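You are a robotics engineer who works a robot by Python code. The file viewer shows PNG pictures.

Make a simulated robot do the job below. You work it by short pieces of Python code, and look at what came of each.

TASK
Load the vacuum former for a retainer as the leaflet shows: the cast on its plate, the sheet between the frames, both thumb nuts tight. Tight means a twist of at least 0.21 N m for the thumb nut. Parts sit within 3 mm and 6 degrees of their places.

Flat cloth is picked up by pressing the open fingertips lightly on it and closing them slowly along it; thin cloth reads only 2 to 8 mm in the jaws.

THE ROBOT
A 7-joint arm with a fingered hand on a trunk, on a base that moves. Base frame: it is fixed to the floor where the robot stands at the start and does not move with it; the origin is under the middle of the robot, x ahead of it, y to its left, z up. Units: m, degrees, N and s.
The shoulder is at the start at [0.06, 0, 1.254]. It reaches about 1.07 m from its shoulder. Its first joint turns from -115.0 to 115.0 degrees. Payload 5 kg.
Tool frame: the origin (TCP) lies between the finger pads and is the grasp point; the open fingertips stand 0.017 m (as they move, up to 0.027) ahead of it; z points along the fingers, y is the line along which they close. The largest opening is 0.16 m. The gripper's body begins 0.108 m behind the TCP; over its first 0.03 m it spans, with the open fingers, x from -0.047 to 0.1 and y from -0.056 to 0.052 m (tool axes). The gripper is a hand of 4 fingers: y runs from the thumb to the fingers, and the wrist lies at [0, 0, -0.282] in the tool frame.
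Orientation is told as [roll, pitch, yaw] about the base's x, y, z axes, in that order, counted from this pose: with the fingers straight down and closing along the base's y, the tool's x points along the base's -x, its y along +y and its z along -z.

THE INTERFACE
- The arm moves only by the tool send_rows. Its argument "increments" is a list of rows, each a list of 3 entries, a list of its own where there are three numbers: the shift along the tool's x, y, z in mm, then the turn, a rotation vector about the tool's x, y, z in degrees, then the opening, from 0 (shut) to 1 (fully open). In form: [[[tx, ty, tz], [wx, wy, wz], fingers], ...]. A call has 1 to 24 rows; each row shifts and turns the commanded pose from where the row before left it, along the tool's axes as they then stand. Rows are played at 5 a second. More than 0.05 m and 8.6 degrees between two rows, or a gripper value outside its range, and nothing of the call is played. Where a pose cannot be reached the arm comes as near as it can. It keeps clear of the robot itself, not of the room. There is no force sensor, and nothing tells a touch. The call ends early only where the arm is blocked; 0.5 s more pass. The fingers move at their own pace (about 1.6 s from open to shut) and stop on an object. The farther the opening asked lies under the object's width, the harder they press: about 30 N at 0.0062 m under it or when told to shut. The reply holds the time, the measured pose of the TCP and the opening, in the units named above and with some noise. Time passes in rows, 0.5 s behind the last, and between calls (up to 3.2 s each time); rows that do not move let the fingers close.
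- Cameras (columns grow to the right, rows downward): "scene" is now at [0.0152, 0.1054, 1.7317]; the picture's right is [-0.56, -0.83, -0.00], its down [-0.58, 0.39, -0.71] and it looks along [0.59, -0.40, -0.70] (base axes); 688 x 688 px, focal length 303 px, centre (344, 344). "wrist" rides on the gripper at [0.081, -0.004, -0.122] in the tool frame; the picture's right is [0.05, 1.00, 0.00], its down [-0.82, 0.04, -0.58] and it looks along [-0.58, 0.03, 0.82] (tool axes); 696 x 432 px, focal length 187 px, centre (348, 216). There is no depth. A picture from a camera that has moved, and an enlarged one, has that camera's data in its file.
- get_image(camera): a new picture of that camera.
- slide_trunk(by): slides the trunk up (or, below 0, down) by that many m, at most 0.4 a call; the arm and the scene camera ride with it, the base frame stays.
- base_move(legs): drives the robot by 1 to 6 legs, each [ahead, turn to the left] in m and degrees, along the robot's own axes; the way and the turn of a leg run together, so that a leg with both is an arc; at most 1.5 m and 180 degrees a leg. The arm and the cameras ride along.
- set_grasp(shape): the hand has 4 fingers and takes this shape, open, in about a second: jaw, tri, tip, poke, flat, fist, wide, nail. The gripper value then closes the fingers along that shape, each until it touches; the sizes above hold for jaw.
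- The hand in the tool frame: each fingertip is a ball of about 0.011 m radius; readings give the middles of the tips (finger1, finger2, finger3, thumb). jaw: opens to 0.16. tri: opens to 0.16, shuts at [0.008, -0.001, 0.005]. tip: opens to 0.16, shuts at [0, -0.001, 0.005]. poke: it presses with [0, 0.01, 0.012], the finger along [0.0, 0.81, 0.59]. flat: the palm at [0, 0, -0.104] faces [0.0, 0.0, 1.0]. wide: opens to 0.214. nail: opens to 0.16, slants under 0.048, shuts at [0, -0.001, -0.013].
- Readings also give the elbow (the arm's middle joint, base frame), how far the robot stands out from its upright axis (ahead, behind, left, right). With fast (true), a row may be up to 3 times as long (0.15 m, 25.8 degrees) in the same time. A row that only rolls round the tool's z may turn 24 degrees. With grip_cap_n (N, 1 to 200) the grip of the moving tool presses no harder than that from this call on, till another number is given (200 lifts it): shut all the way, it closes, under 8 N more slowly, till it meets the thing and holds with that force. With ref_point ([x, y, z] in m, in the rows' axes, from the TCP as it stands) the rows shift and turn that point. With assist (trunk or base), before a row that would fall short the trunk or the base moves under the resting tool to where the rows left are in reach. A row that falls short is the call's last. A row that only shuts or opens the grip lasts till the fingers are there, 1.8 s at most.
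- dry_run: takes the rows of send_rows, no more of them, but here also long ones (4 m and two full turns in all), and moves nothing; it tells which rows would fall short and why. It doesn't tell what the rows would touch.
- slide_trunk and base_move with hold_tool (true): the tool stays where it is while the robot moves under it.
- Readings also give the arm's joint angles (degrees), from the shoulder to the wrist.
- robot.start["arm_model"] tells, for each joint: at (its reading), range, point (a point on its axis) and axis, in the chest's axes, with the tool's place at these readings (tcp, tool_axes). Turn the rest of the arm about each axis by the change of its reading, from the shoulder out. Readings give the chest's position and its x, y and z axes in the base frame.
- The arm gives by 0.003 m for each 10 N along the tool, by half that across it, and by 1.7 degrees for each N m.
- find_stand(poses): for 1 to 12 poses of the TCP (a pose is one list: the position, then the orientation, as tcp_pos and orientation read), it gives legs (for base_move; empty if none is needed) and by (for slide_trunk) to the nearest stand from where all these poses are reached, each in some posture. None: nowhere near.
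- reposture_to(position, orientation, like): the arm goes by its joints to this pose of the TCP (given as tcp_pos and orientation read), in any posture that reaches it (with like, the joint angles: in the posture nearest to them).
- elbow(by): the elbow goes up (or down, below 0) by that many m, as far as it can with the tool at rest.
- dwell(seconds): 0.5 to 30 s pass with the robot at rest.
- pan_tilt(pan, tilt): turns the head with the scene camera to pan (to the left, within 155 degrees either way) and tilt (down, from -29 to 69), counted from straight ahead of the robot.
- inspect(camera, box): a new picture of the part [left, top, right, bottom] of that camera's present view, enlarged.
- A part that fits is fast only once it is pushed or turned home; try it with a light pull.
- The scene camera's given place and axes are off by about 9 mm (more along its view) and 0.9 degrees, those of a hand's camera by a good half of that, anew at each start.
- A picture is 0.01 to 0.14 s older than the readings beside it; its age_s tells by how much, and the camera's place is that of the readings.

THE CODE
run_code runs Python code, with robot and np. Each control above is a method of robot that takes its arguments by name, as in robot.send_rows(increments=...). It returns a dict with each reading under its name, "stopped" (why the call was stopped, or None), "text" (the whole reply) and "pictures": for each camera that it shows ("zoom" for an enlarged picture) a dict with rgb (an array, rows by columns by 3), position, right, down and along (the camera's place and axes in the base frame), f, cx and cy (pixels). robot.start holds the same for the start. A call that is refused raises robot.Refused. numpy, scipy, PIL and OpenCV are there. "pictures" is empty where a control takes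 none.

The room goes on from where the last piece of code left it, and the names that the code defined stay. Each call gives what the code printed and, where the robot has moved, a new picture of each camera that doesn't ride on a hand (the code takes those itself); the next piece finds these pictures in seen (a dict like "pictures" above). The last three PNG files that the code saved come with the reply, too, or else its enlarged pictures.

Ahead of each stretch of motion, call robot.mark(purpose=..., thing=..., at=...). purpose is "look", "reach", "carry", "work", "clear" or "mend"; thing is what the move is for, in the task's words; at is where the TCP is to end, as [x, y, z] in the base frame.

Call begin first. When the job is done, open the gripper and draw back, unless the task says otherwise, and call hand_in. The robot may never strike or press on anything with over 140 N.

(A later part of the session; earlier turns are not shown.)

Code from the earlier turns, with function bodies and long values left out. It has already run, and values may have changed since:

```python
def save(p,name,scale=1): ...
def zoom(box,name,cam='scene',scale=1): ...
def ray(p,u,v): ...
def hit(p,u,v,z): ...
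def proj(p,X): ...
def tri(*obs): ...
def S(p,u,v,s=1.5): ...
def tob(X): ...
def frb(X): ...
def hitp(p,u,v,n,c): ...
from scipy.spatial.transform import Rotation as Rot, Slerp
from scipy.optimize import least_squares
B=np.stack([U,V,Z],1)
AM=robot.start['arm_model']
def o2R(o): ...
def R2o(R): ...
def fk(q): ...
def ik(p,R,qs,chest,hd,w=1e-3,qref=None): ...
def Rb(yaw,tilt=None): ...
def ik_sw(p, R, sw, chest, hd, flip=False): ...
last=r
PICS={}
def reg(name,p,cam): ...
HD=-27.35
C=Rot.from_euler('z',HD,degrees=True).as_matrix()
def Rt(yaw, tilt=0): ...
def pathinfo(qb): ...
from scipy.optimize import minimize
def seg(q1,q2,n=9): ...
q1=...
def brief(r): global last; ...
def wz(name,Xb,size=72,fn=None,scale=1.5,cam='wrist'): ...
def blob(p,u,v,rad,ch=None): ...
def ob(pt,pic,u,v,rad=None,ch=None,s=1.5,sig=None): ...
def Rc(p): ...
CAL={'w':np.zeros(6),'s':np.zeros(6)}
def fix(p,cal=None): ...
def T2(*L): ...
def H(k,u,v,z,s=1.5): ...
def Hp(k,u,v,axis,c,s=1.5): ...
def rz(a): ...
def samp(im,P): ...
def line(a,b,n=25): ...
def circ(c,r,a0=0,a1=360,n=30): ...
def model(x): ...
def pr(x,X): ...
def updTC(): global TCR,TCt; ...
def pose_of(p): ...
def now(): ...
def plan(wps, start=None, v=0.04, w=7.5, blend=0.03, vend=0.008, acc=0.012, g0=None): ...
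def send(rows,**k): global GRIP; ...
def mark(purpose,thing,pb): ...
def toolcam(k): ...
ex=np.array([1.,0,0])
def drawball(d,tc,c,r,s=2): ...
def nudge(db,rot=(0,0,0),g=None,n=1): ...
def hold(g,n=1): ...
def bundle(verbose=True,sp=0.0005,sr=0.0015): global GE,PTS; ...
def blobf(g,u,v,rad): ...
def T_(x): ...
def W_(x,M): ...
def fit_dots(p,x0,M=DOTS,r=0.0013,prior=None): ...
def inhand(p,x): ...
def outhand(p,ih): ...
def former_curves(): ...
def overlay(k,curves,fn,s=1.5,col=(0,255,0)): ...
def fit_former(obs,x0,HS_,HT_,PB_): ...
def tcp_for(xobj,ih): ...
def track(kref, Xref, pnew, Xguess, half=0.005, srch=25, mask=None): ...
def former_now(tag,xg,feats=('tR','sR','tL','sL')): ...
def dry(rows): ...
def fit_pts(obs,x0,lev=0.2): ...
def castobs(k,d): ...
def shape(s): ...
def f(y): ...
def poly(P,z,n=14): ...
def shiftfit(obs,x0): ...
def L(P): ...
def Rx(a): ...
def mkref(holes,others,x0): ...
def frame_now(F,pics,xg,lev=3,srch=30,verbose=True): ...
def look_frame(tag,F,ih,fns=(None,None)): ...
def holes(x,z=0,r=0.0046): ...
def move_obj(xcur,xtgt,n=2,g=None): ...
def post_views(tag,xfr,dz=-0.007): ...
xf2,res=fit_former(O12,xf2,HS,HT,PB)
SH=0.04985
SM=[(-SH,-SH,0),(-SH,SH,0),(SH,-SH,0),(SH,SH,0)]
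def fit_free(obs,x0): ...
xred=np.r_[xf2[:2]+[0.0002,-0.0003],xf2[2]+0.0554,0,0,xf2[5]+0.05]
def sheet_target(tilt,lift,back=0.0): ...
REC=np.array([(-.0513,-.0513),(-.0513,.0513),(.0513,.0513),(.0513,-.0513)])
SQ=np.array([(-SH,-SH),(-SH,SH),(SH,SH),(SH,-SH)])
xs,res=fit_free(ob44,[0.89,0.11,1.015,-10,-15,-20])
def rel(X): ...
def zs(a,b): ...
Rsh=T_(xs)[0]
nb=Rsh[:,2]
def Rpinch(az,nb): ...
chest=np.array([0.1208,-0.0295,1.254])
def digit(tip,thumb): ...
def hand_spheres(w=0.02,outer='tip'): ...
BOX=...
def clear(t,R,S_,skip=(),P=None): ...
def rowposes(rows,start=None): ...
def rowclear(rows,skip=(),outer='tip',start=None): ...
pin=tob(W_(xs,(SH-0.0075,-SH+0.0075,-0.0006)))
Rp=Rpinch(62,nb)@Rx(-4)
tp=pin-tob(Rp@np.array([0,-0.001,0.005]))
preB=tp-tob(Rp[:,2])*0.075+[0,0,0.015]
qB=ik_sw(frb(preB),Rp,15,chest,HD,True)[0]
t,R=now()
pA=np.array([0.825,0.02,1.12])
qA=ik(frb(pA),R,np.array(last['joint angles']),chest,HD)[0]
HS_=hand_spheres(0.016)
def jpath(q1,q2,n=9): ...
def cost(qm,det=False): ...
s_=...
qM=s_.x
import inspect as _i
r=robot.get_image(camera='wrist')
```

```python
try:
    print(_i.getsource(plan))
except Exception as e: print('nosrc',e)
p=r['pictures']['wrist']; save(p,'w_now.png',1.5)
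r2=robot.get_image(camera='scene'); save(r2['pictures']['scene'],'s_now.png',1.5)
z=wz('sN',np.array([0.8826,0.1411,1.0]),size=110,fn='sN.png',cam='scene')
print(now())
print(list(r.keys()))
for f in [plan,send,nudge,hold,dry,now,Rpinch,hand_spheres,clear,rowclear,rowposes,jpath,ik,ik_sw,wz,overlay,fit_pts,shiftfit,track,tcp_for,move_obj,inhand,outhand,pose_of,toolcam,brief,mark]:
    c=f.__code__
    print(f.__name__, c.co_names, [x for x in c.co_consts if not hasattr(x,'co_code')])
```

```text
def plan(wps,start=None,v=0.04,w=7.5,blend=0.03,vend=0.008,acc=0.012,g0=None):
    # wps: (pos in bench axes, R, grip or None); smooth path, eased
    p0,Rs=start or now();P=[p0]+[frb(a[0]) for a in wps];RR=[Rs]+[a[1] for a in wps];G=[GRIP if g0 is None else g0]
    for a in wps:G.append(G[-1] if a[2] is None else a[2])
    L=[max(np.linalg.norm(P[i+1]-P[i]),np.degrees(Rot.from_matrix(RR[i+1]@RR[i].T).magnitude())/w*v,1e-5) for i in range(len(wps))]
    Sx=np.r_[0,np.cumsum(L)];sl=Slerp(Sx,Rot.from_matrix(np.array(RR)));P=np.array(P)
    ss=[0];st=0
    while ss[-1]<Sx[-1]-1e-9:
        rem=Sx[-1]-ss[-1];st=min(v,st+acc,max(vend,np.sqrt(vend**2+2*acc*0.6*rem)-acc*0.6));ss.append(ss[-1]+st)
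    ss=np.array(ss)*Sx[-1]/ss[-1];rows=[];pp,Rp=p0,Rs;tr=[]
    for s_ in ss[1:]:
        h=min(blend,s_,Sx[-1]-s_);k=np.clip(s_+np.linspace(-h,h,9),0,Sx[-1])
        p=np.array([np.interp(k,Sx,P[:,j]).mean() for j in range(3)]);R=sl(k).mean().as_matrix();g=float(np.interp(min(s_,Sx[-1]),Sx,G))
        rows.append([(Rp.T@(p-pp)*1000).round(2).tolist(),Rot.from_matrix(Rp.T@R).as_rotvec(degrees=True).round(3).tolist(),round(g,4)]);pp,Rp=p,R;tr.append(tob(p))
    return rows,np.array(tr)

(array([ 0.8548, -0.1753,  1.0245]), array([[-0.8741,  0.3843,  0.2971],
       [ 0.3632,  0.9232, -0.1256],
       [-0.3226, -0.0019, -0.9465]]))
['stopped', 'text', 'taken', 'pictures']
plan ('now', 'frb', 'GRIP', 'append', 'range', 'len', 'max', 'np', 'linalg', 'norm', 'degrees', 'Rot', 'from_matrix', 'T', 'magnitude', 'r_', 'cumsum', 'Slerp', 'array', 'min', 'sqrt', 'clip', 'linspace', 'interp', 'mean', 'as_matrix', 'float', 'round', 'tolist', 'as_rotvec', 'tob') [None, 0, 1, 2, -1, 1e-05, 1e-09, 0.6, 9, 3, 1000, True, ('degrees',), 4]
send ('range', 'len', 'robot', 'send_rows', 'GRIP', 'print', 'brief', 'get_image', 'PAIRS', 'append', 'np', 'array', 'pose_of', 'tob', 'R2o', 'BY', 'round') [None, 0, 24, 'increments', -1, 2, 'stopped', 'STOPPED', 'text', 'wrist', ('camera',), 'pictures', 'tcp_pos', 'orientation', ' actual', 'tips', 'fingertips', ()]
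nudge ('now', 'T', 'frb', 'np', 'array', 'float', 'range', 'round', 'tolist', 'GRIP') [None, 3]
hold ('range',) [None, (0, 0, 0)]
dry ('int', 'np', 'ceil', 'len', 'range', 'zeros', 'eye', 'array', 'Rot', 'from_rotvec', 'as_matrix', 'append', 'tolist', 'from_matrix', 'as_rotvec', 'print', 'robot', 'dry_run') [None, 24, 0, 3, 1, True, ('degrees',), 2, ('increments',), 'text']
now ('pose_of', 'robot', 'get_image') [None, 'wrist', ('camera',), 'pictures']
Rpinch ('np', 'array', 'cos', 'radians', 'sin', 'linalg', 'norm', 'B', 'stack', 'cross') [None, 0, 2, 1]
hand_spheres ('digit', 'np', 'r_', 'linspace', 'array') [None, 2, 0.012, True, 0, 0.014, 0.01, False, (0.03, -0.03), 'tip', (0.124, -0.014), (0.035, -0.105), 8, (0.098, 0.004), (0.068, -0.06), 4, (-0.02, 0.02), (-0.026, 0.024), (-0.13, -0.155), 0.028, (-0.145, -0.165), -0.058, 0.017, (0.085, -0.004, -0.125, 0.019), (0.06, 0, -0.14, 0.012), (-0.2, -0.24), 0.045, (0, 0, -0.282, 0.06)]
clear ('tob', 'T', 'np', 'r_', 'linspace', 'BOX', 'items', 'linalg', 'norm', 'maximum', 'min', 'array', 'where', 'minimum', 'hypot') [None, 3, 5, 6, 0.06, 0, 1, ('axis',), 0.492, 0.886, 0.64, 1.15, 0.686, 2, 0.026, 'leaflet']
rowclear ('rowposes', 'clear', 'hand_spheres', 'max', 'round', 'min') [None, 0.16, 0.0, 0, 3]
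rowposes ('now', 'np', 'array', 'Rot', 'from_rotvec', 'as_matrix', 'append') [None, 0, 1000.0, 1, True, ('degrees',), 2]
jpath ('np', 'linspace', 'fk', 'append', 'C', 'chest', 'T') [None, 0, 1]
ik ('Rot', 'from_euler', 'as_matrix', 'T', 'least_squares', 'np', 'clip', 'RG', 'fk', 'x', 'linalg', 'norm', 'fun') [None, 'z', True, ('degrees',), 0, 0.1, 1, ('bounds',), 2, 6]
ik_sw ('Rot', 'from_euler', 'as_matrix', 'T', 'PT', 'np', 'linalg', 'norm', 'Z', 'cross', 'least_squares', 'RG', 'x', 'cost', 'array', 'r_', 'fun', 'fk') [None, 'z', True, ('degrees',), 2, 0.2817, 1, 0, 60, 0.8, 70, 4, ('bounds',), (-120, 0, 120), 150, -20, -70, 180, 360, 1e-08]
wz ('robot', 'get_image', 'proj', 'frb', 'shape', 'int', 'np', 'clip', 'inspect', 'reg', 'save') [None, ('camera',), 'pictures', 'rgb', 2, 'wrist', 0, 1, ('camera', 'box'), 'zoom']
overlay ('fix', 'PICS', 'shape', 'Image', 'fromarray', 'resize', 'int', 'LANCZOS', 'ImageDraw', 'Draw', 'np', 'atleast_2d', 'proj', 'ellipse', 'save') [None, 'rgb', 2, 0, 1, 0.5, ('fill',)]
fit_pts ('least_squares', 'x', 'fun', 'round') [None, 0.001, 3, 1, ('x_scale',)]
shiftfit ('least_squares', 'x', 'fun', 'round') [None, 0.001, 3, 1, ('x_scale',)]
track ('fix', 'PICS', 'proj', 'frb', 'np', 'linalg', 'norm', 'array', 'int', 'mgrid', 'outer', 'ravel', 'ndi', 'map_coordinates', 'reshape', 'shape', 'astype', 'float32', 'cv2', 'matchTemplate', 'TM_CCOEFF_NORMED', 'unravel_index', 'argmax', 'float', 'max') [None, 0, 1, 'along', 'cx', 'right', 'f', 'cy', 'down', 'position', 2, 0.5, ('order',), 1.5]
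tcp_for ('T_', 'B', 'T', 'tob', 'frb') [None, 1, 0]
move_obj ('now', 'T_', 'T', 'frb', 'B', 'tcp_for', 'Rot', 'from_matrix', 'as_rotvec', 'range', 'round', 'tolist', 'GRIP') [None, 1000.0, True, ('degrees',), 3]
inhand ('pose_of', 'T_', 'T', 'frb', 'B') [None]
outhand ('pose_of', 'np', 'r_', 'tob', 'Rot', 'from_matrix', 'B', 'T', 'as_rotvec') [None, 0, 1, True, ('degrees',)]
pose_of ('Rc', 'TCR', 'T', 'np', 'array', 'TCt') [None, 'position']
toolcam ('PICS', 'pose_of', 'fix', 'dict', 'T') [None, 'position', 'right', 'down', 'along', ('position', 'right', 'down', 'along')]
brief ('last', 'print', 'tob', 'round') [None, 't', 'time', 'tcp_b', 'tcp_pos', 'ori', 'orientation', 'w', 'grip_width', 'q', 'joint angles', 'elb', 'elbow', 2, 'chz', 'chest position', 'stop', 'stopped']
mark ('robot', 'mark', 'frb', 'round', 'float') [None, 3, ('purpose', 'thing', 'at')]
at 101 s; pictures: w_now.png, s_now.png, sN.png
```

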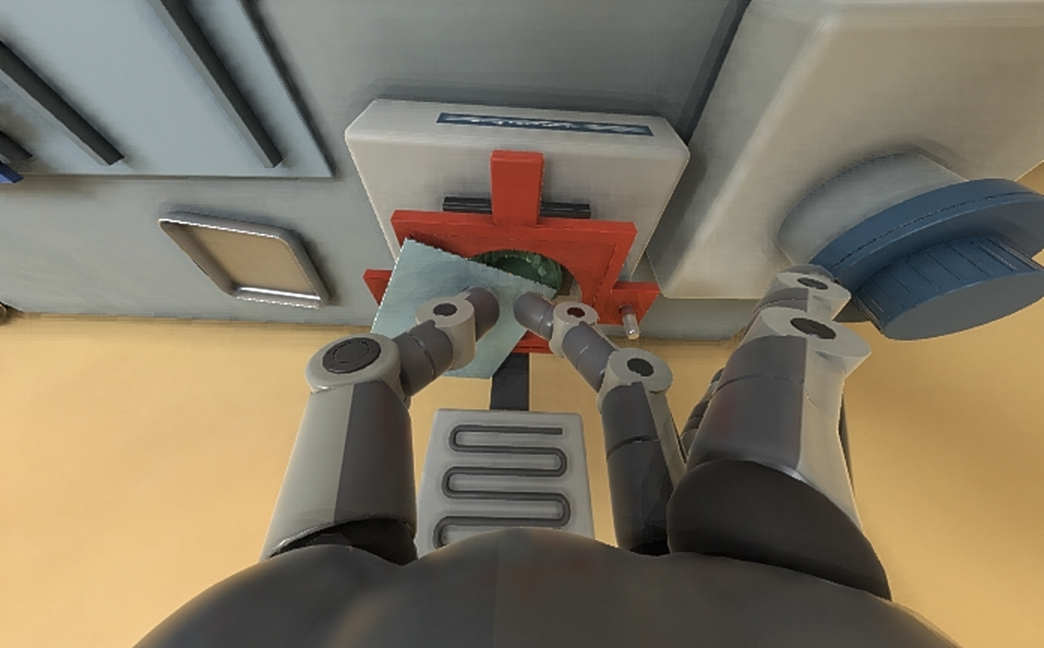

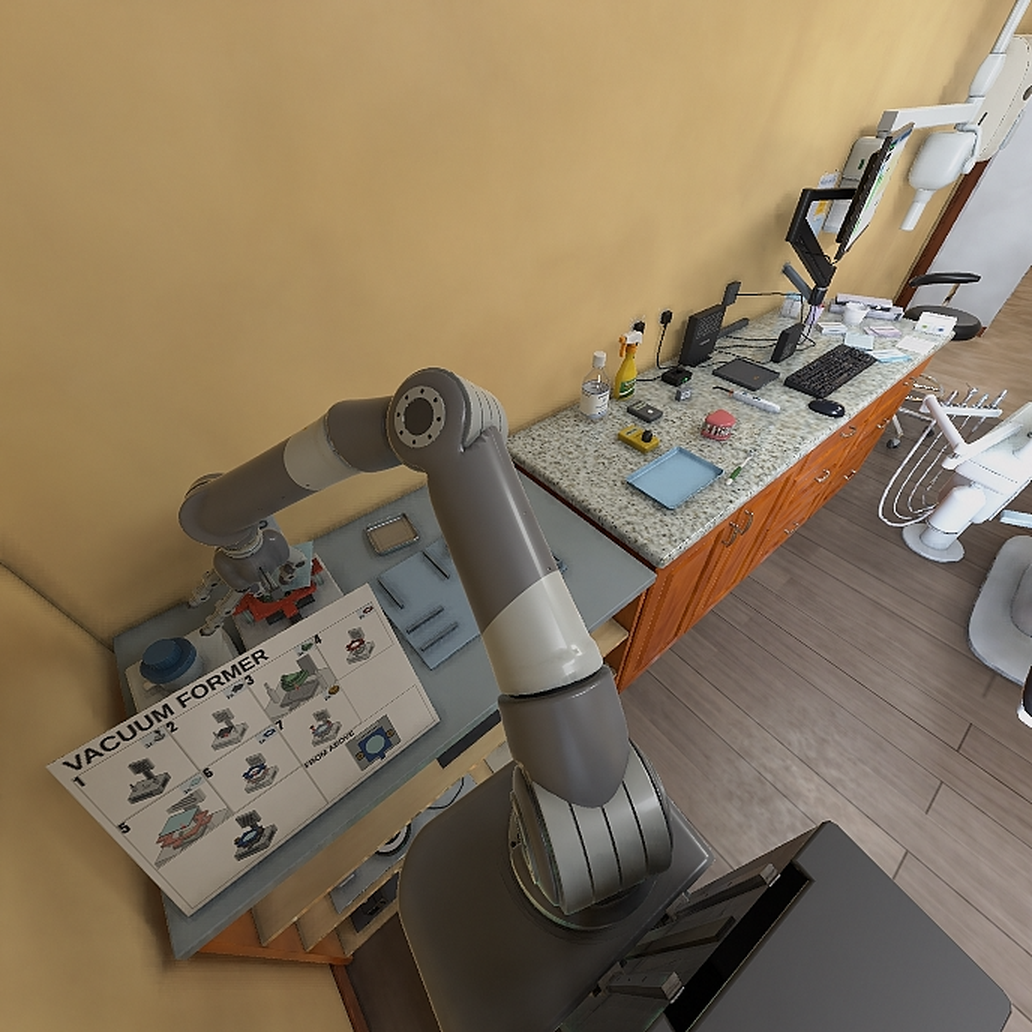

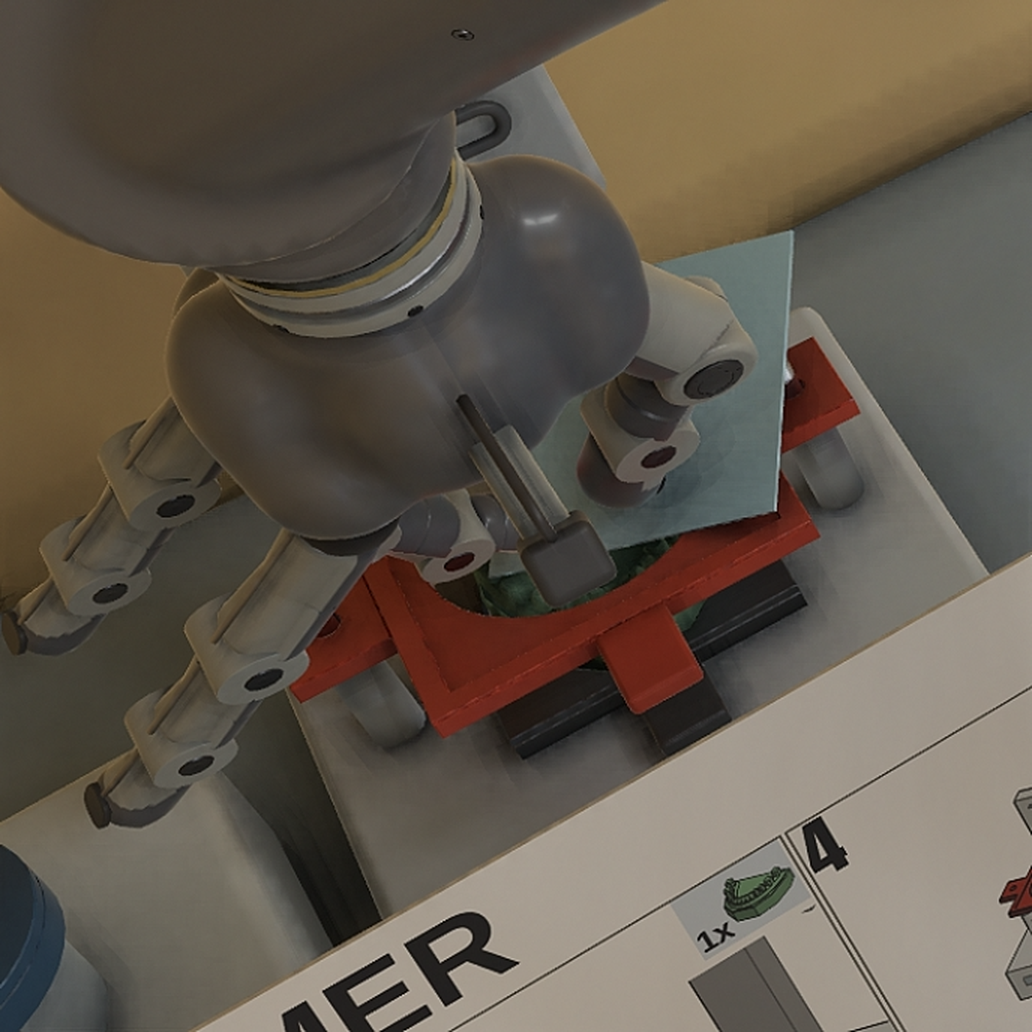

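```python
t0,R0=now();p0=tob(t0)
wps=[(p0+[-0.018,-0.005,0.05],R0,0.04),(np.array([0.825,0.09,1.11]),R0,0.1),(pA,R0,0.1)]
rows,tr=plan(wps,v=0.035,vend=0.012)
print(tr.round(3));dry(rows);print(rowclear(rows))
for (pp,Rr,g) in rowposes(rows)[:5]: print({k:round(v,3) for k,v in clear(pp,Rr,hand_spheres(g*0.16)).items()})
for a,b in((qA,qM),(qM,qB)):
    L_=[clear(t_,R_,hand_spheres(0.016),P=P) for t_,R_,P in jpath(a,b,13)]
    print({k:round(min(l[k] for l in L_),3) for k in L_[0]})
    print(np.array([tob(t_) for t_,R_,P in jpath(a,b,7)]).round(3).tolist())
```

```text
[[0.857 0.145 1.035]
 [0.849 0.141 1.056]
 [0.839 0.128 1.081]
 [0.83  0.103 1.1  ]
 [0.826 0.079 1.11 ]
 [0.825 0.058 1.115]
 [0.825 0.042 1.117]
 [0.825 0.031 1.118]
 [0.825 0.02  1.12 ]]
9 every row is in reach
fingertips at the last pose, as now bent (base frame): [[0.792, -0.155, 1.122], [0.78, -0.276, 1.113], [0.845, -0.176, 1.142], [0.768, -0.303, 1.116]]
{'heater': np.float64(0.066), 'column': np.float64(0.092), 'deck': np.float64(0.069), 'frames': np.float64(-0.004), 'sheet': np.float64(-0.014), 'wall': np.float64(0.164), 'bench': np.float64(0.097), 'bluedev': np.float64(-0.011), 'leaflet': np.float64(0.061)}
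{'heater': np.float64(0.066), 'column': np.float64(0.092), 'deck': np.float64(0.069), 'frames': np.float64(-0.004), 'sheet': np.float64(-0.014), 'wall': np.float64(0.164), 'bench': np.float64(0.097), 'bluedev': np.float64(-0.011), 'leaflet': np.float64(0.071)}
{'heater': np.float64(0.071), 'column': np.float64(0.1), 'deck': np.float64(0.089), 'frames': np.float64(0.012), 'sheet': np.float64(0.005), 'wall': np.float64(0.172), 'bench': np.float64(0.118), 'bluedev': np.float64(-0.002), 'leaflet': np.float64(0.067)}
{'heater': np.float64(0.076), 'column': np.float64(0.109), 'deck': np.float64(0.114), 'frames': np.float64(0.035), 'sheet': np.float64(0.03), 'wall': np.float64(0.182), 'bench': np.float64(0.143), 'bluedev': np.float64(0.027), 'leaflet': np.float64(0.062)}
{'heater': np.float64(0.081), 'column': np.float64(0.112), 'deck': np.float64(0.133), 'frames': np.float64(0.054), 'sheet': np.float64(0.049), 'wall': np.float64(0.191), 'bench': np.float64(0.162), 'bluedev': np.float64(0.056), 'leaflet': np.float64(0.061)}
{'heater': np.float64(0.085), 'column': np.float64(0.114), 'deck': np.float64(0.143), 'frames': np.float64(0.064), 'sheet': np.float64(0.059), 'wall': np.float64(0.195), 'bench': np.float64(0.172), 'bluedev': np.float64(0.08), 'leaflet': np.float64(0.064)}
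{'heater': np.float64(0.056), 'column': np.float64(0.114), 'deck': np.float64(0.121), 'frames': np.float64(0.047), 'sheet': np.float64(0.034), 'wall': np.float64(0.13), 'bench': np.float64(0.139), 'bluedev': np.float64(0.134), 'leaflet': np.float64(0.035)}
[[0.825, 0.02, 1.12], [0.854, -0.044, 1.125], [0.88, -0.087, 1.144], [0.899, -0.106, 1.165], [0.908, -0.103, 1.182], [0.904, -0.085, 1.187], [0.887, -0.057, 1.177]]
{'heater': np.float64(0.093), 'column': np.float64(0.142), 'deck': np.float64(0.097), 'frames': np.float64(0.055), 'sheet': np.float64(0.044), 'wall': np.float64(0.045), 'bench': np.float64(0.086), 'bluedev': np.float64(0.263), 'leaflet': np.float64(0.083)}
[[0.887, -0.057, 1.177], [0.934, -0.082, 1.208], [0.963, -0.09, 1.225], [0.973, -0.079, 1.222], [0.963, -0.056, 1.192], [0.931, -0.031, 1.134], [0.875, -0.019, 1.055]]
at 101 s; pictures: scene
```

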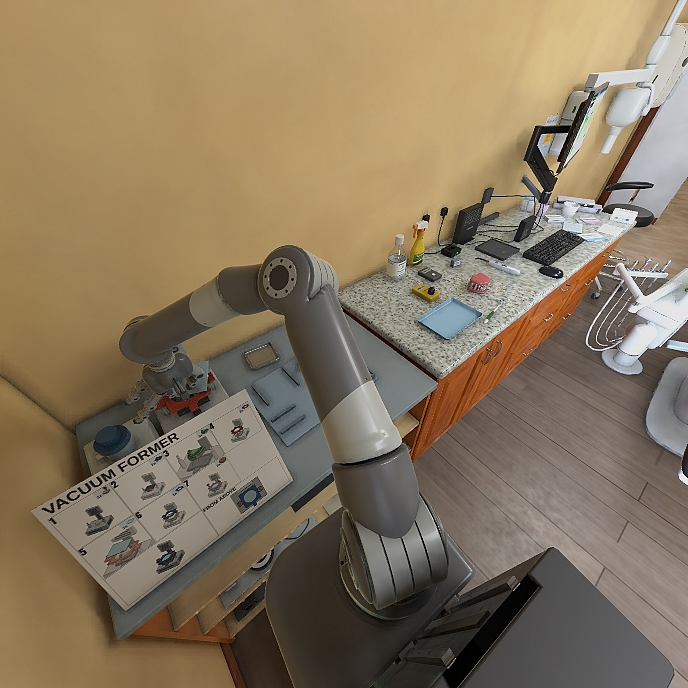

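```python
mark('mend','sheet',pA)
r=send(rows)
p=wz('mA',xs[:3],size=150,fn='a.png')
overlay('mA',[W_(xs,poly(SQ,0))],'a.png')
p=wz('mAs',xs[:3]+[0,0.01,0],size=70,cam='scene')
overlay('mAs',[W_(xs,poly(SQ,0))],'b.png')
```

```text
t 102.9 tcp_b [0.8234 0.0182 1.1194] ori [-0.1, -18.9, -22.6] w 0.0145 q [38.0, 43.7, 64.2, 99.0, 139.3, -59.5, 147.5] elb [ 0.41 -0.16  1.52] chz 1.2526 stop None
 actual [0.8239 0.0188 1.1201] [-0.02 -0.03 21.23] tips [[0.0304, 0.1223, -0.013], [0.0007, 0.0179, 0.0074], [-0.0299, 0.1239, -0.0135], [-0.0001, -0.0208, 0.0043]]
at 103 s; pictures: scene, a.png, b.png
```

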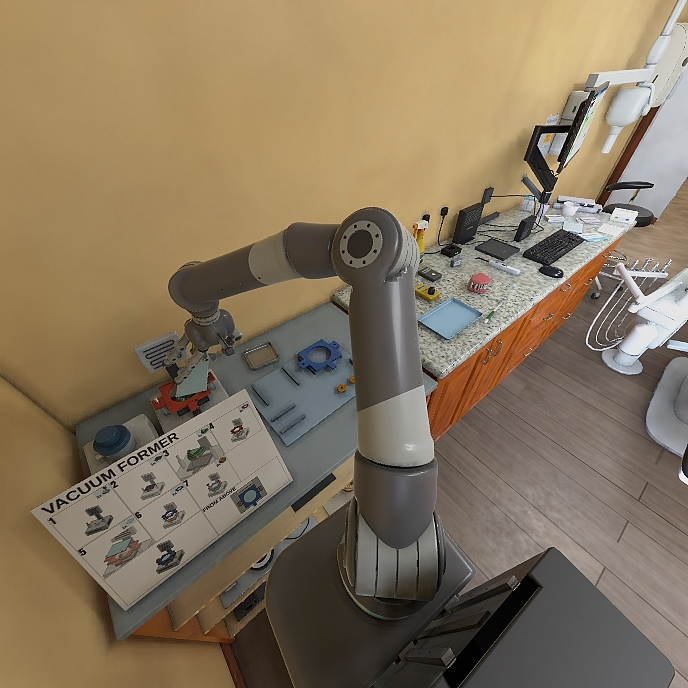

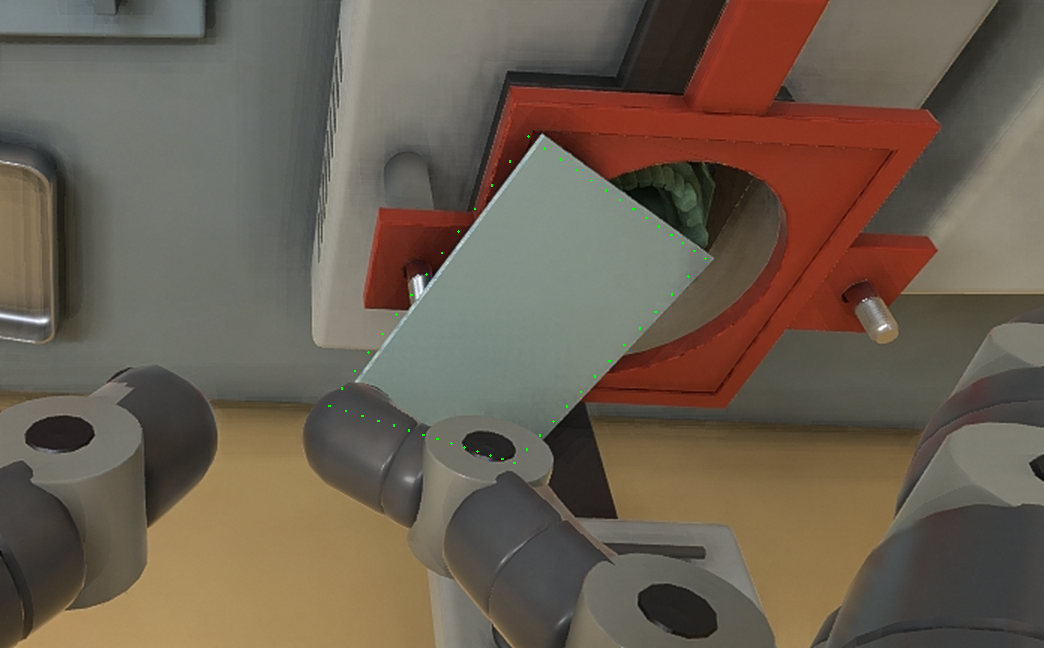

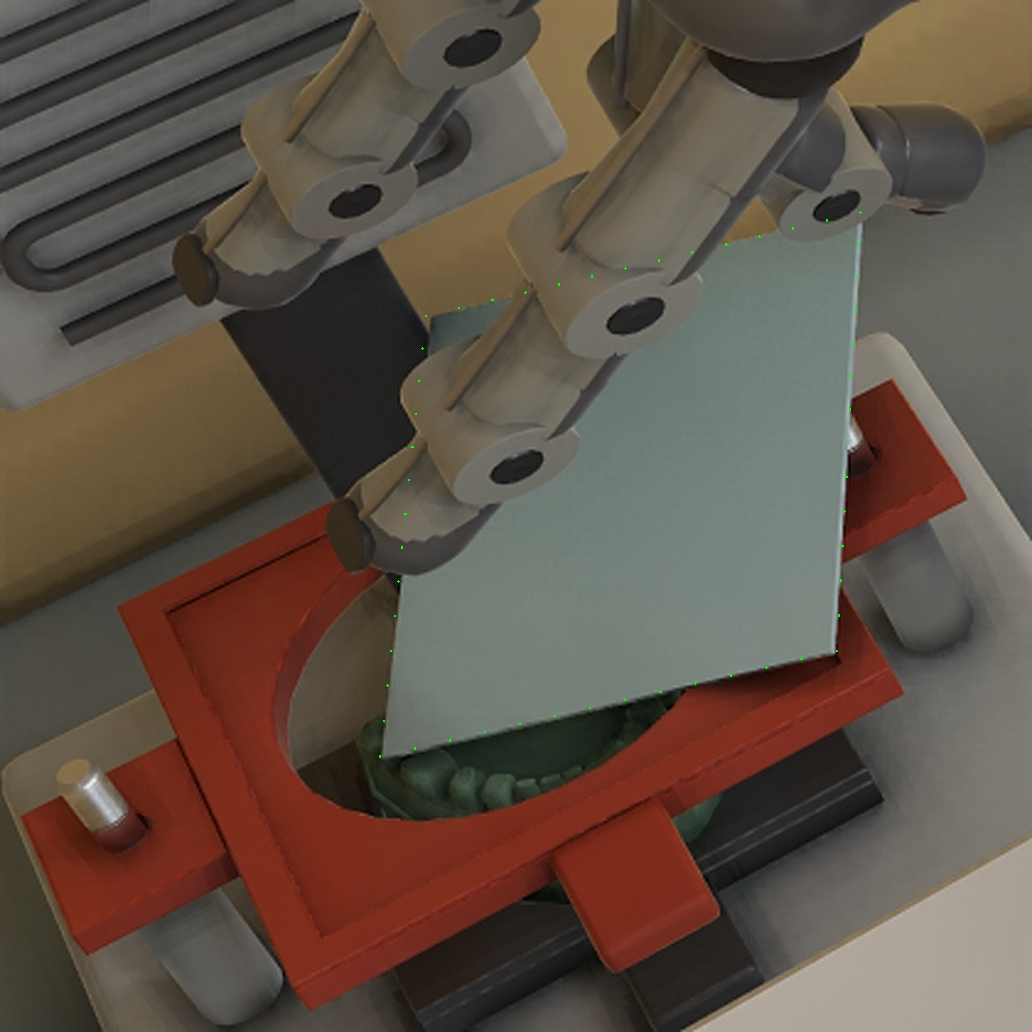

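```python
def redcurves(x):
    b=0.059;rc=REC if np.isscalar(REC) else 0.0513
    out=[W_(x,poly(np.array([[-b,-b],[-b,b],[b,b],[b,-b]]),0.0013,n=25)),W_(x,poly(np.array([[-rc,-rc],[-rc,rc],[rc,rc],[rc,-rc]]),0.0013,n=25)),W_(x,circ((0,0,0),0.0435,n=60))]
    out+=[W_(x,poly(np.array([[-.018,s*.059],[-.018,s*.0885],[.018,s*.0885],[.018,s*.059]]),0,n=8)) for s in(1,-1)]+holes(x)
    return out
overlay('mA',[W_(xs,poly(SQ,0))]+redcurves(xred)+[W_(xf2,c) for c in former_curves()[4::5]],'a.png')
overlay('mAs',[W_(xs,poly(SQ,0))]+redcurves(xred)+[W_(xf2,c) for c in former_curves()[4::5]],'b.png')
print(CAL)
```

```text
{'w': array([ 0.0014, -0.0013, -0.0001,  0.0019,  0.0009, -0.0028]), 's': array([ 0.0024,  0.0112, -0.0035,  0.003 , -0.0109,  0.0079])}
at 103 s; pictures: a.png, b.png
```

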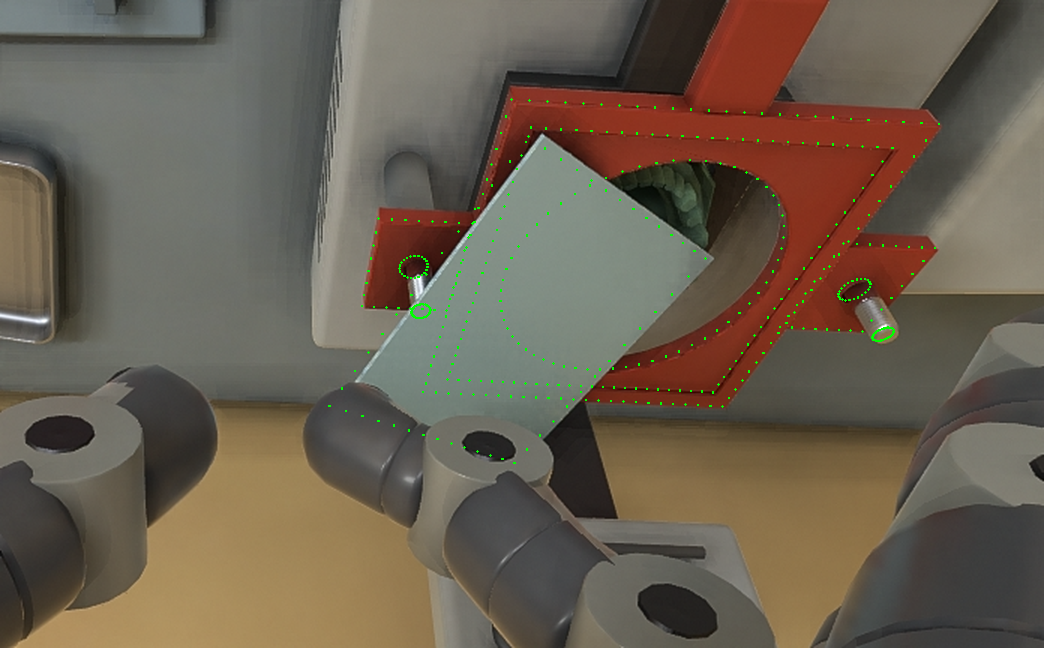

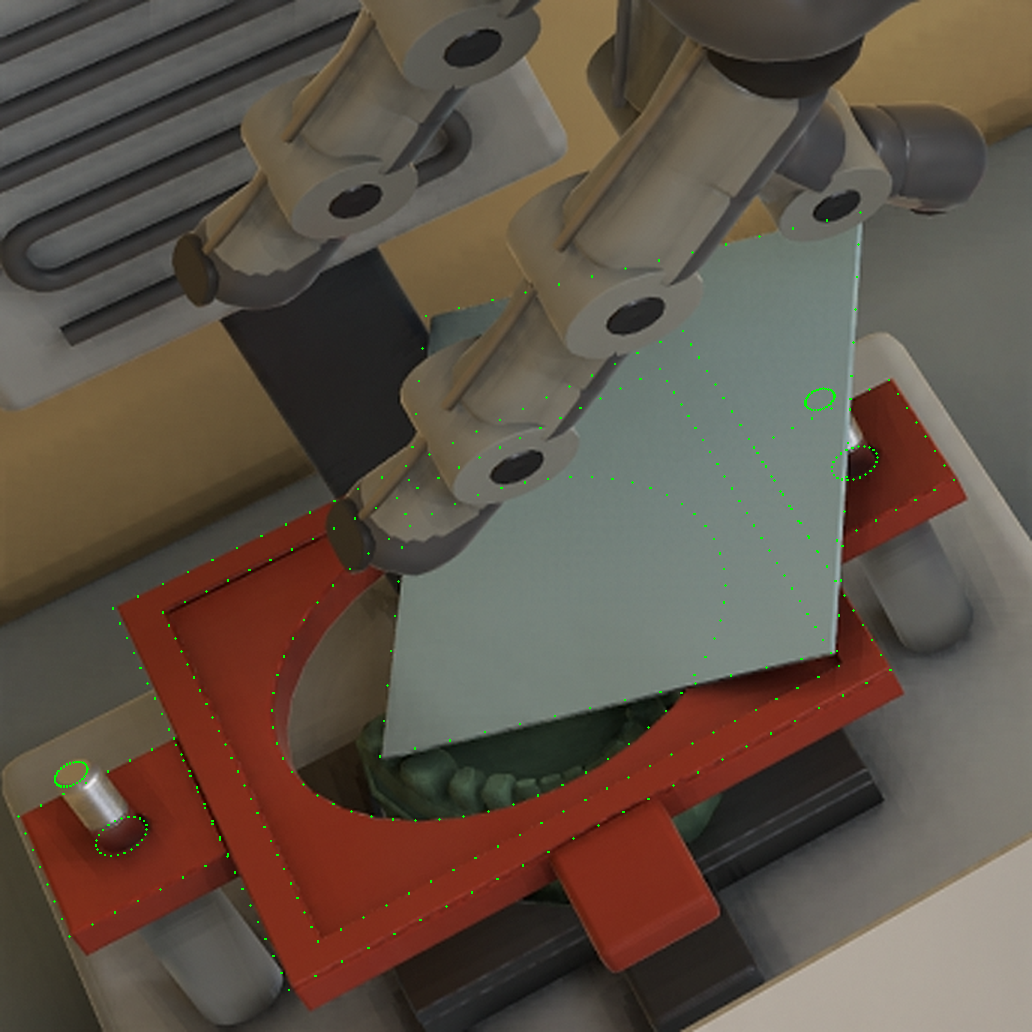

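```python
def fit_sheet(pts,edges,x0,fs=True,sh=None):
    # pts: (sx,sy,k,u,v); edges: (side a, side b, k,u,v) with corners a,b as sign tuples
    def f(y):
        s_=y[6];o=[]
        for sx,sy,k,u,v in pts: o+=list(proj(fix(PICS[k]),W_(y[:6],(sx*s_,sy*s_,0)))*1.5-[u,v])
        for a,b,k,u,v in edges:
            A_,B2=proj(fix(PICS[k]),W_(y[:6],[(a[0]*s_,a[1]*s_,0),(b[0]*s_,b[1]*s_,0)]))*1.5;d=(B2-A_)/np.linalg.norm(B2-A_);e=np.array([u,v])-A_;o.append(d[0]*e[1]-d[1]*e[0])
        o.append((s_-SH)/(0.0005 if fs else 1e-6));return np.array(o)
    s=least_squares(f,np.r_[x0,SH],x_scale=[1e-3]*3+[1]*3+[1e-3]);return s.x,s.fun.round(1)
NR,NL,FR,FL=(-1,-1),(-1,1),(1,-1),(1,1)
pts=[(*NR,'mA',544,135),(*NL,'mA',713,258),(*NR,'mAs',834,652),(*NL,'mAs',383,756),(*FL,'mAs',431,316),(*FR,'sN',792,231),(*NR,'sN',777,512)]
edges=[(NR,FR,'mA',360,381),(NL,FL,'mA',545,436),(NR,FR,'mAs',860,228),(FL,FR,'mAs',760,238)]
y,res=fit_sheet(pts,edges,xs);print(y,res)
print(np.array([rel(tob(W_(y[:6],m))) for m in SM]).round(4))
overlay('mA',[W_(y[:6],poly(SQ,0))],'a.png')
overlay('mAs',[W_(y[:6],poly(SQ,0))],'b.png')
```

```text
[  0.8938   0.1061   1.0107 -17.3997 -13.1525 -32.5694   0.0493] [-2.1 -3.3  1.  -1.5 -1.5 -0.1  0.2 -0.7  0.3 -0.3 -0.7  0.4 -2.5 -1.4
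 -4.4 -0.2  1.9  1.2 -1.1]
[[-0.0565 -0.0515  0.0105]
 [-0.0024  0.0293 -0.0112]
 [ 0.0261 -0.0989  0.04  ]
 [ 0.0802 -0.0181  0.0182]]
at 103 s; pictures: a.png, b.png
```

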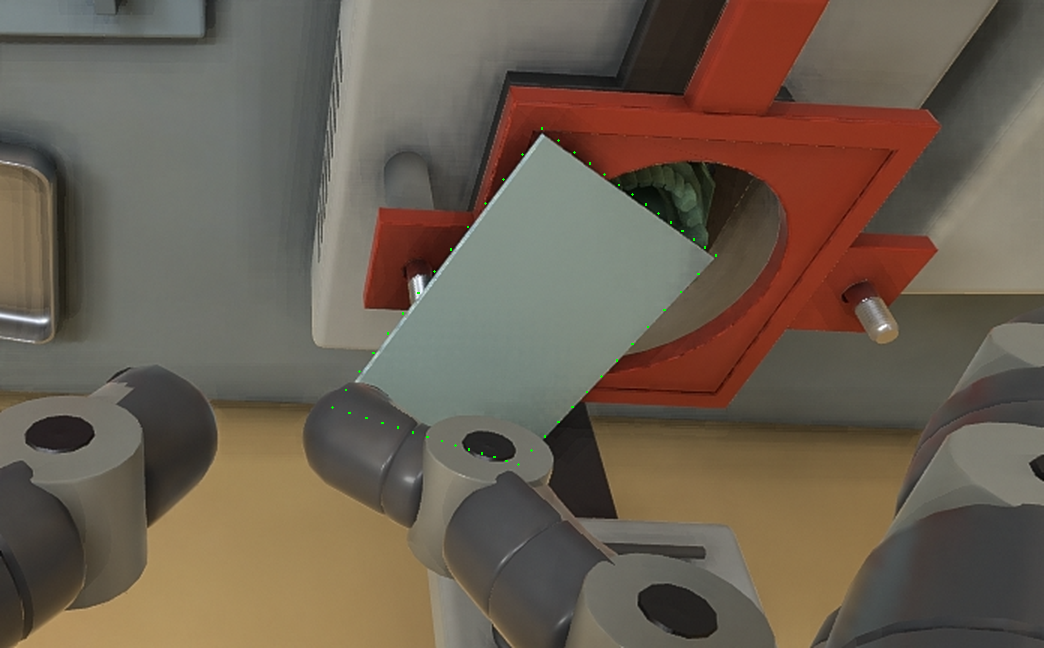

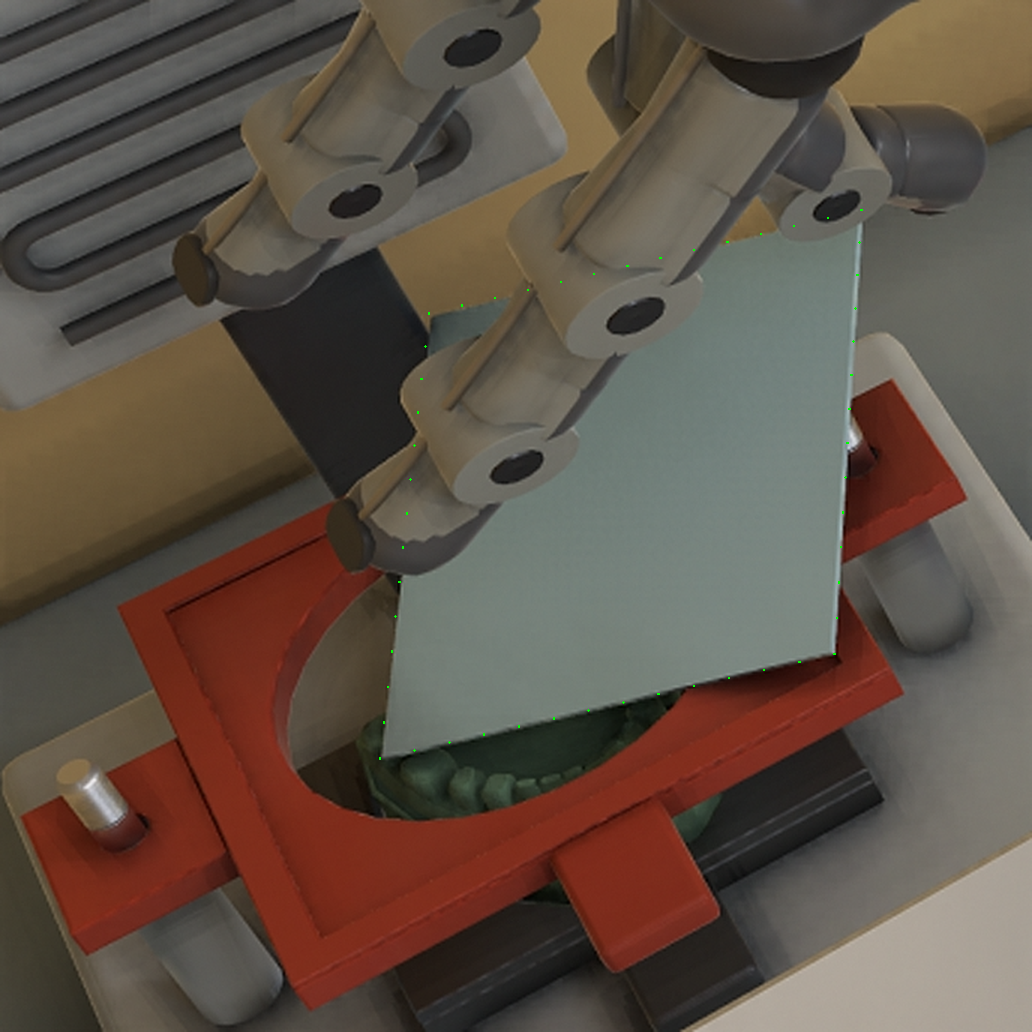

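```python
xs2=y[:6].copy()
q0=np.array(r['joint angles'])
for a,b in((q0,qM),):
    L_=[clear(t_,R_,hand_spheres(0.016),P=P) for t_,R_,P in jpath(a,b,13)]
    print({k:round(min(l[k] for l in L_),3) for k in L_[0]})
tM,RM,_=fk(qM);tM=C@tM+chest;RM=C@RM
print(tob(tM),R2o(RM))
mark('mend','sheet',preB)
r=robot.reposture_to(position=tM.round(4).tolist(),orientation=np.round(R2o(RM),2).tolist(),like=qM.round(1).tolist())
brief(r);print(r['text'])
q1=np.array(r['joint angles'])
L_=[clear(t_,R_,hand_spheres(0.016),P=P) for t_,R_,P in jpath(q1,qB,13)]
print({k:round(min(l[k] for l in L_),3) for k in L_[0]})
save(robot.get_image(camera='wrist')['pictures']['wrist'],'a.png',1.5)
```

```text
{'heater': np.float64(0.833), 'column': np.float64(0.904), 'deck': np.float64(0.829), 'frames': np.float64(0.782), 'sheet': np.float64(0.799), 'wall': np.float64(0.782), 'bench': np.float64(0.439), 'bluedev': np.float64(0.836), 'leaflet': np.float64(0.584)}
[-0.3083 -0.1201  1.4737] [103.7195 -27.9475  29.8036]
Traceback (most recent call last):
  File "code99", line 10, in <module>
    r=robot.reposture_to(position=tM.round(4).tolist(),orientation=np.round(R2o(RM),2).tolist(),like=qM.round(1).tolist())
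Refused: it found no way there; nothing moved
at 103 s; pictures: scene
```

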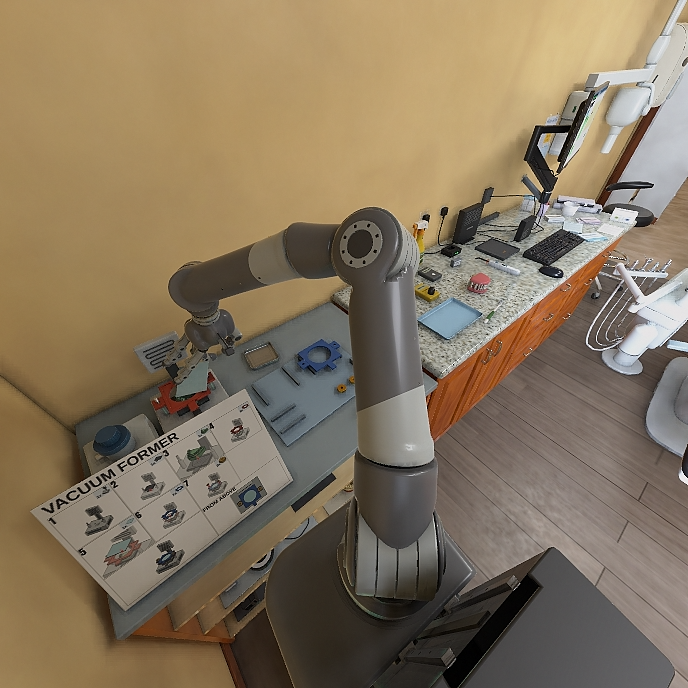

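```python
import types,builtins
used={}
for n,f_ in list(globals().items()):
    if isinstance(f_,types.FunctionType) and f_.__globals__ is globals():
        def names(c):
            s=set(c.co_names)
            for k in c.co_consts:
                if hasattr(k,'co_names'): s|=names(k)
            return s
        for m in names(f_.__code__):
            if m in globals() and not isinstance(globals()[m],(types.FunctionType,types.ModuleType,type)): used.setdefault(m,[]).append(n)
print({k:v[:4] for k,v in used.items()})
print(robot.start['arm_model'])
```

```text
{'robot': ['zoom', 'wz', 'now', 'send'], 'B': ['tob', 'frb', 'Hp', 'inhand'], 'R0': ['o2R', 'R2o', 'fk'], 'PT': ['fk', 'ik_sw'], 'q0': ['fk'], 'AX': ['fk'], 'AM': ['fk'], 'x': ['ik', 'ik_sw', 'bundle', 'f'], 'RG': ['ik', 'ik_sw', 'f'], 'r_': ['ik', 'ik_sw', 'bundle', 'f'], 'BY': ['Rb', 'send'], 'Z': ['ik_sw'], 'PICS': ['reg', 'ob', 'bundle', 'T2'], 'qa': ['pathinfo'], 'chest': ['pathinfo', 'seg', 'jpath'], 'C': ['pathinfo', 'seg', 'jpath'], 'qB': ['cost'], 'HS_': ['cost'], 'qA': ['cost'], 'last': ['brief'], 'OBS': ['ob', 'bundle'], 'ry': ['L'], 'rc': ['L'], 'CAL': ['fix', 'bundle'], 'FIRST': ['bundle'], 'PTS': ['bundle'], 'GE': ['bundle'], 'TCt': ['updTC', 'pose_of'], 'PAIRS': ['updTC', 'send'], 'TCR': ['updTC', 'pose_of'], 'GRIP': ['plan', 'send', 'nudge', 'move_obj'], 'HS': ['former_curves', 'former_now'], 'PB': ['former_curves', 'former_now', 'mkref', 'holes'], 'HT': ['former_curves', 'former_now'], 'xf2': ['former_now', 'post_views'], 'HC': ['castobs'], 'CO': ['castobs'], 'SH': ['sheet_target', 'fit_sheet'], 'xred': ['sheet_target', 'rel'], 'n': ['zs'], 'c': ['zs'], 'BOX': ['clear'], 'REC': ['redcurves']}
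{'at': [48.72, 14.83, -59.4, 105.37, -8.94, 79.9, 134.66], 'range': [[-112.0, 112.0], [-18.0, 155.0], [-147.0, 147.0], [2.0, 147.0], [-164.0, 164.0], [-164.0, 164.0], [-172.0, 172.0]], 'point': [[0.06, 0.0001, -0.0999], [0.06, 0.0001, 0.0001], [0.0796, -0.0222, 0.1123], [0.1126, -0.1114, 0.3689], [0.0709, -0.2358, 0.3564], [-0.0241, -0.4639, 0.2543], [-0.0241, -0.4639, 0.1843]], 'axis': [[0.0, -0.0001, -1.0], [0.7515, 0.6598, -0.0001], [0.1688, -0.1922, 0.9667], [0.9315, -0.2895, -0.2203], [-0.3554, -0.8532, -0.3817], [0.6086, -0.616, -0.5002], [0.0, 0.0, -1.0]], 'slides': [False, False, False, False, False, False, False], 'tcp': [-0.0241, -0.4639, -0.0274], 'tool_axes': [[-1.0, 0.0, 0.0], [0.0, 1.0, 0.0], [0.0, 0.0, -1.0]]}
at 103 s; pictures: none, as the robot has not moved
```

```python
q0=np.array(AM['at']);R0=np.array(AM['tool_axes']).T
import copy
_K=['B','R0','PT','q0','AX','RG','BY','Z','chest','C','CAL','TCt','TCR','HS','PB','HT','SH','REC','HD']
_SN={k:copy.deepcopy(globals()[k]) for k in _K}
def chk():
    for k in _K: assert repr(globals()[k])==repr(_SN[k]),k
_mark=mark
def mark(purpose,thing,pb): chk();return _mark(purpose,thing,pb)
qn=np.array(last['joint angles'])
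def fkw(q): t_,R_,P=fk(np.array(q,float));return C@t_+chest,C@R_
t_,R_=fkw(qn);print(tob(t_),R2o(R_),tob(last['tcp_pos']),last['orientation'])
tM,RM=fkw(qM);print(tob(tM),R2o(RM))
t_,R_=fkw(qB);print(tob(t_),R2o(R_),R2o(Rp))
def jclear(a,b,w=0.016):
    L_=[clear(t_,R_,hand_spheres(w),P=P) for t_,R_,P in jpath(np.array(a,float),np.array(b,float),15)]
    return {k:round(float(min(l[k] for l in L_)),3) for k in L_[0]}
print(jclear(qn,qM));print(jclear(qM,qB))
```

```text
[0.8248 0.0172 1.1205] [ -0.1058 -18.8515 -22.457 ] [0.8234 0.0182 1.1194] [-0.1, -18.9, -22.6]
[ 0.8867 -0.0571  1.1772] [-37.7973  62.1472 118.7467]
[ 0.8754 -0.0192  1.055 ] [ 79.9207 -15.4309 -45.3822] [ 79.9207 -15.4309 -45.3822]
{'heater': 0.086, 'column': 0.118, 'deck': 0.125, 'frames': 0.047, 'sheet': 0.042, 'wall': 0.13, 'bench': 0.142, 'bluedev': 0.136, 'leaflet': 0.07}
{'heater': 0.097, 'column': 0.143, 'deck': 0.099, 'frames': 0.058, 'sheet': 0.046, 'wall': 0.05, 'bench': 0.086, 'bluedev': 0.251, 'leaflet': 0.09}
at 103 s; pictures: none, as the robot has not moved
```

```python
assert np.linalg.norm(tob(tM)-[0.887,-0.057,1.177])<0.005
mark('mend','sheet',preB)
r=robot.reposture_to(position=tM.round(4).tolist(),orientation=np.round(R2o(RM),2).tolist(),like=qM.round(1).tolist())
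brief(r);print(r['text'])
qn=np.array(r['joint angles']);print(jclear(qn,qB))
save(robot.get_image(camera='wrist')['pictures']['wrist'],'a.png',1.5)
```

```text
t 107.4 tcp_b [ 0.8863 -0.057   1.1775] ori [-37.9, 62.0, 118.6] w 0.0146 q [47.0, 36.3, 51.8, 121.8, 14.8, -38.5, 85.0] elb [ 0.36 -0.17  1.55] chz 1.254 stop None
time: 107.4
tcp_pos: [0.8057, -0.3737, 1.1775]
orientation: [-37.9, 62.0, 118.6]
grip_width: 0.0146
shape: tip
fingertips: [[0.0304, 0.1223, -0.013], [0.0007, 0.0179, 0.0074], [-0.0299, 0.1239, -0.0135], [-0.0001, -0.0208, 0.0043]]
joint angles: [47.0, 36.3, 51.8, 121.8, 14.8, -38.5, 85.0]
elbow: [0.2724, -0.2879, 1.5509]
trunk travel left (down, up): [-0.863, 0.127]
robot x, y, heading: [0.1206, -0.0283, -27.3]
stands out: [0.791, 0.302, 0.345, 0.345]
chest position: [0.1202, -0.0279, 1.254]
chest axes: [[0.8884, -0.4591, 0.0], [0.4591, 0.8884, 0.0002], [-0.0001, -0.0001, 1.0]]
head pan, tilt: [-34.2, 44.5]
{'heater': 0.097, 'column': 0.144, 'deck': 0.099, 'frames': 0.058, 'sheet': 0.046, 'wall': 0.05, 'bench': 0.086, 'bluedev': 0.251, 'leaflet': 0.089}
at 107 s; pictures: scene, a.png
```

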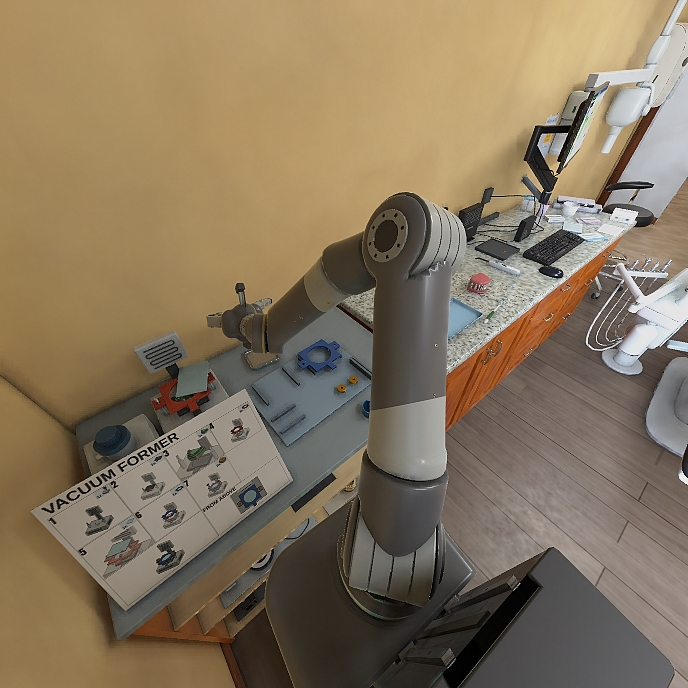

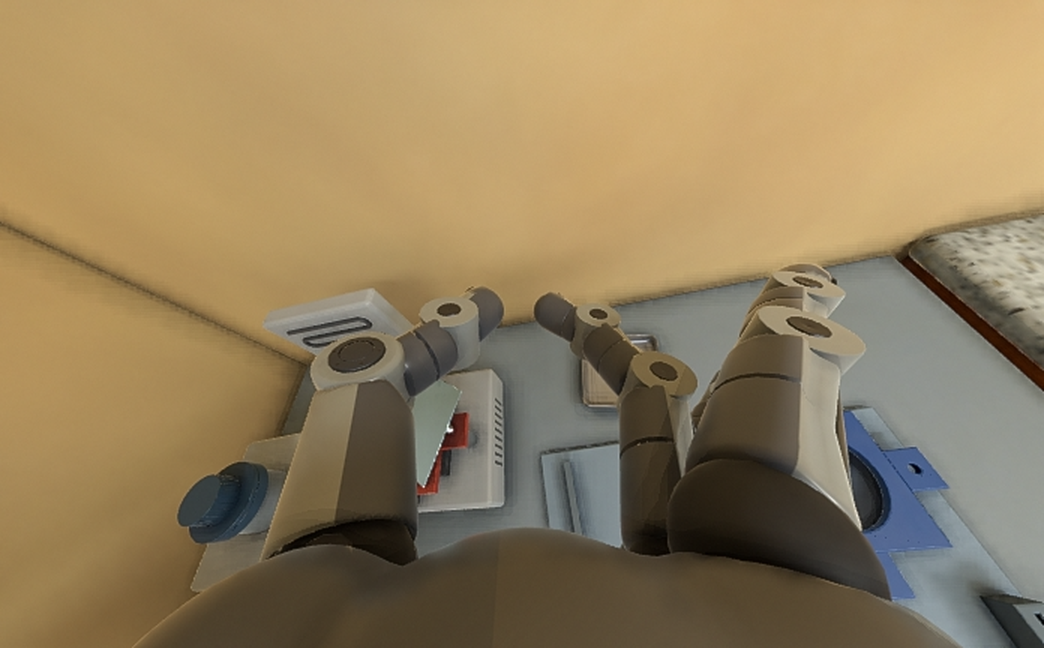

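```python
wz('mM',xs2[:3]+[0,-0.03,0],size=90)
overlay('mM',[W_(xs2,poly(SQ,0))]+redcurves(xred)[3:]+[W_(xf2,c) for c in former_curves()[4::5]],'a.png')
wz('mMs',xs2[:3]+[0,0.01,0],size=70,cam='scene')
overlay('mMs',[W_(xs2,poly(SQ,0))]+redcurves(xred)[3:]+[W_(xf2,c) for c in former_curves()[4::5]],'b.png')
```

```text
at 107 s; pictures: a.png, b.png
```

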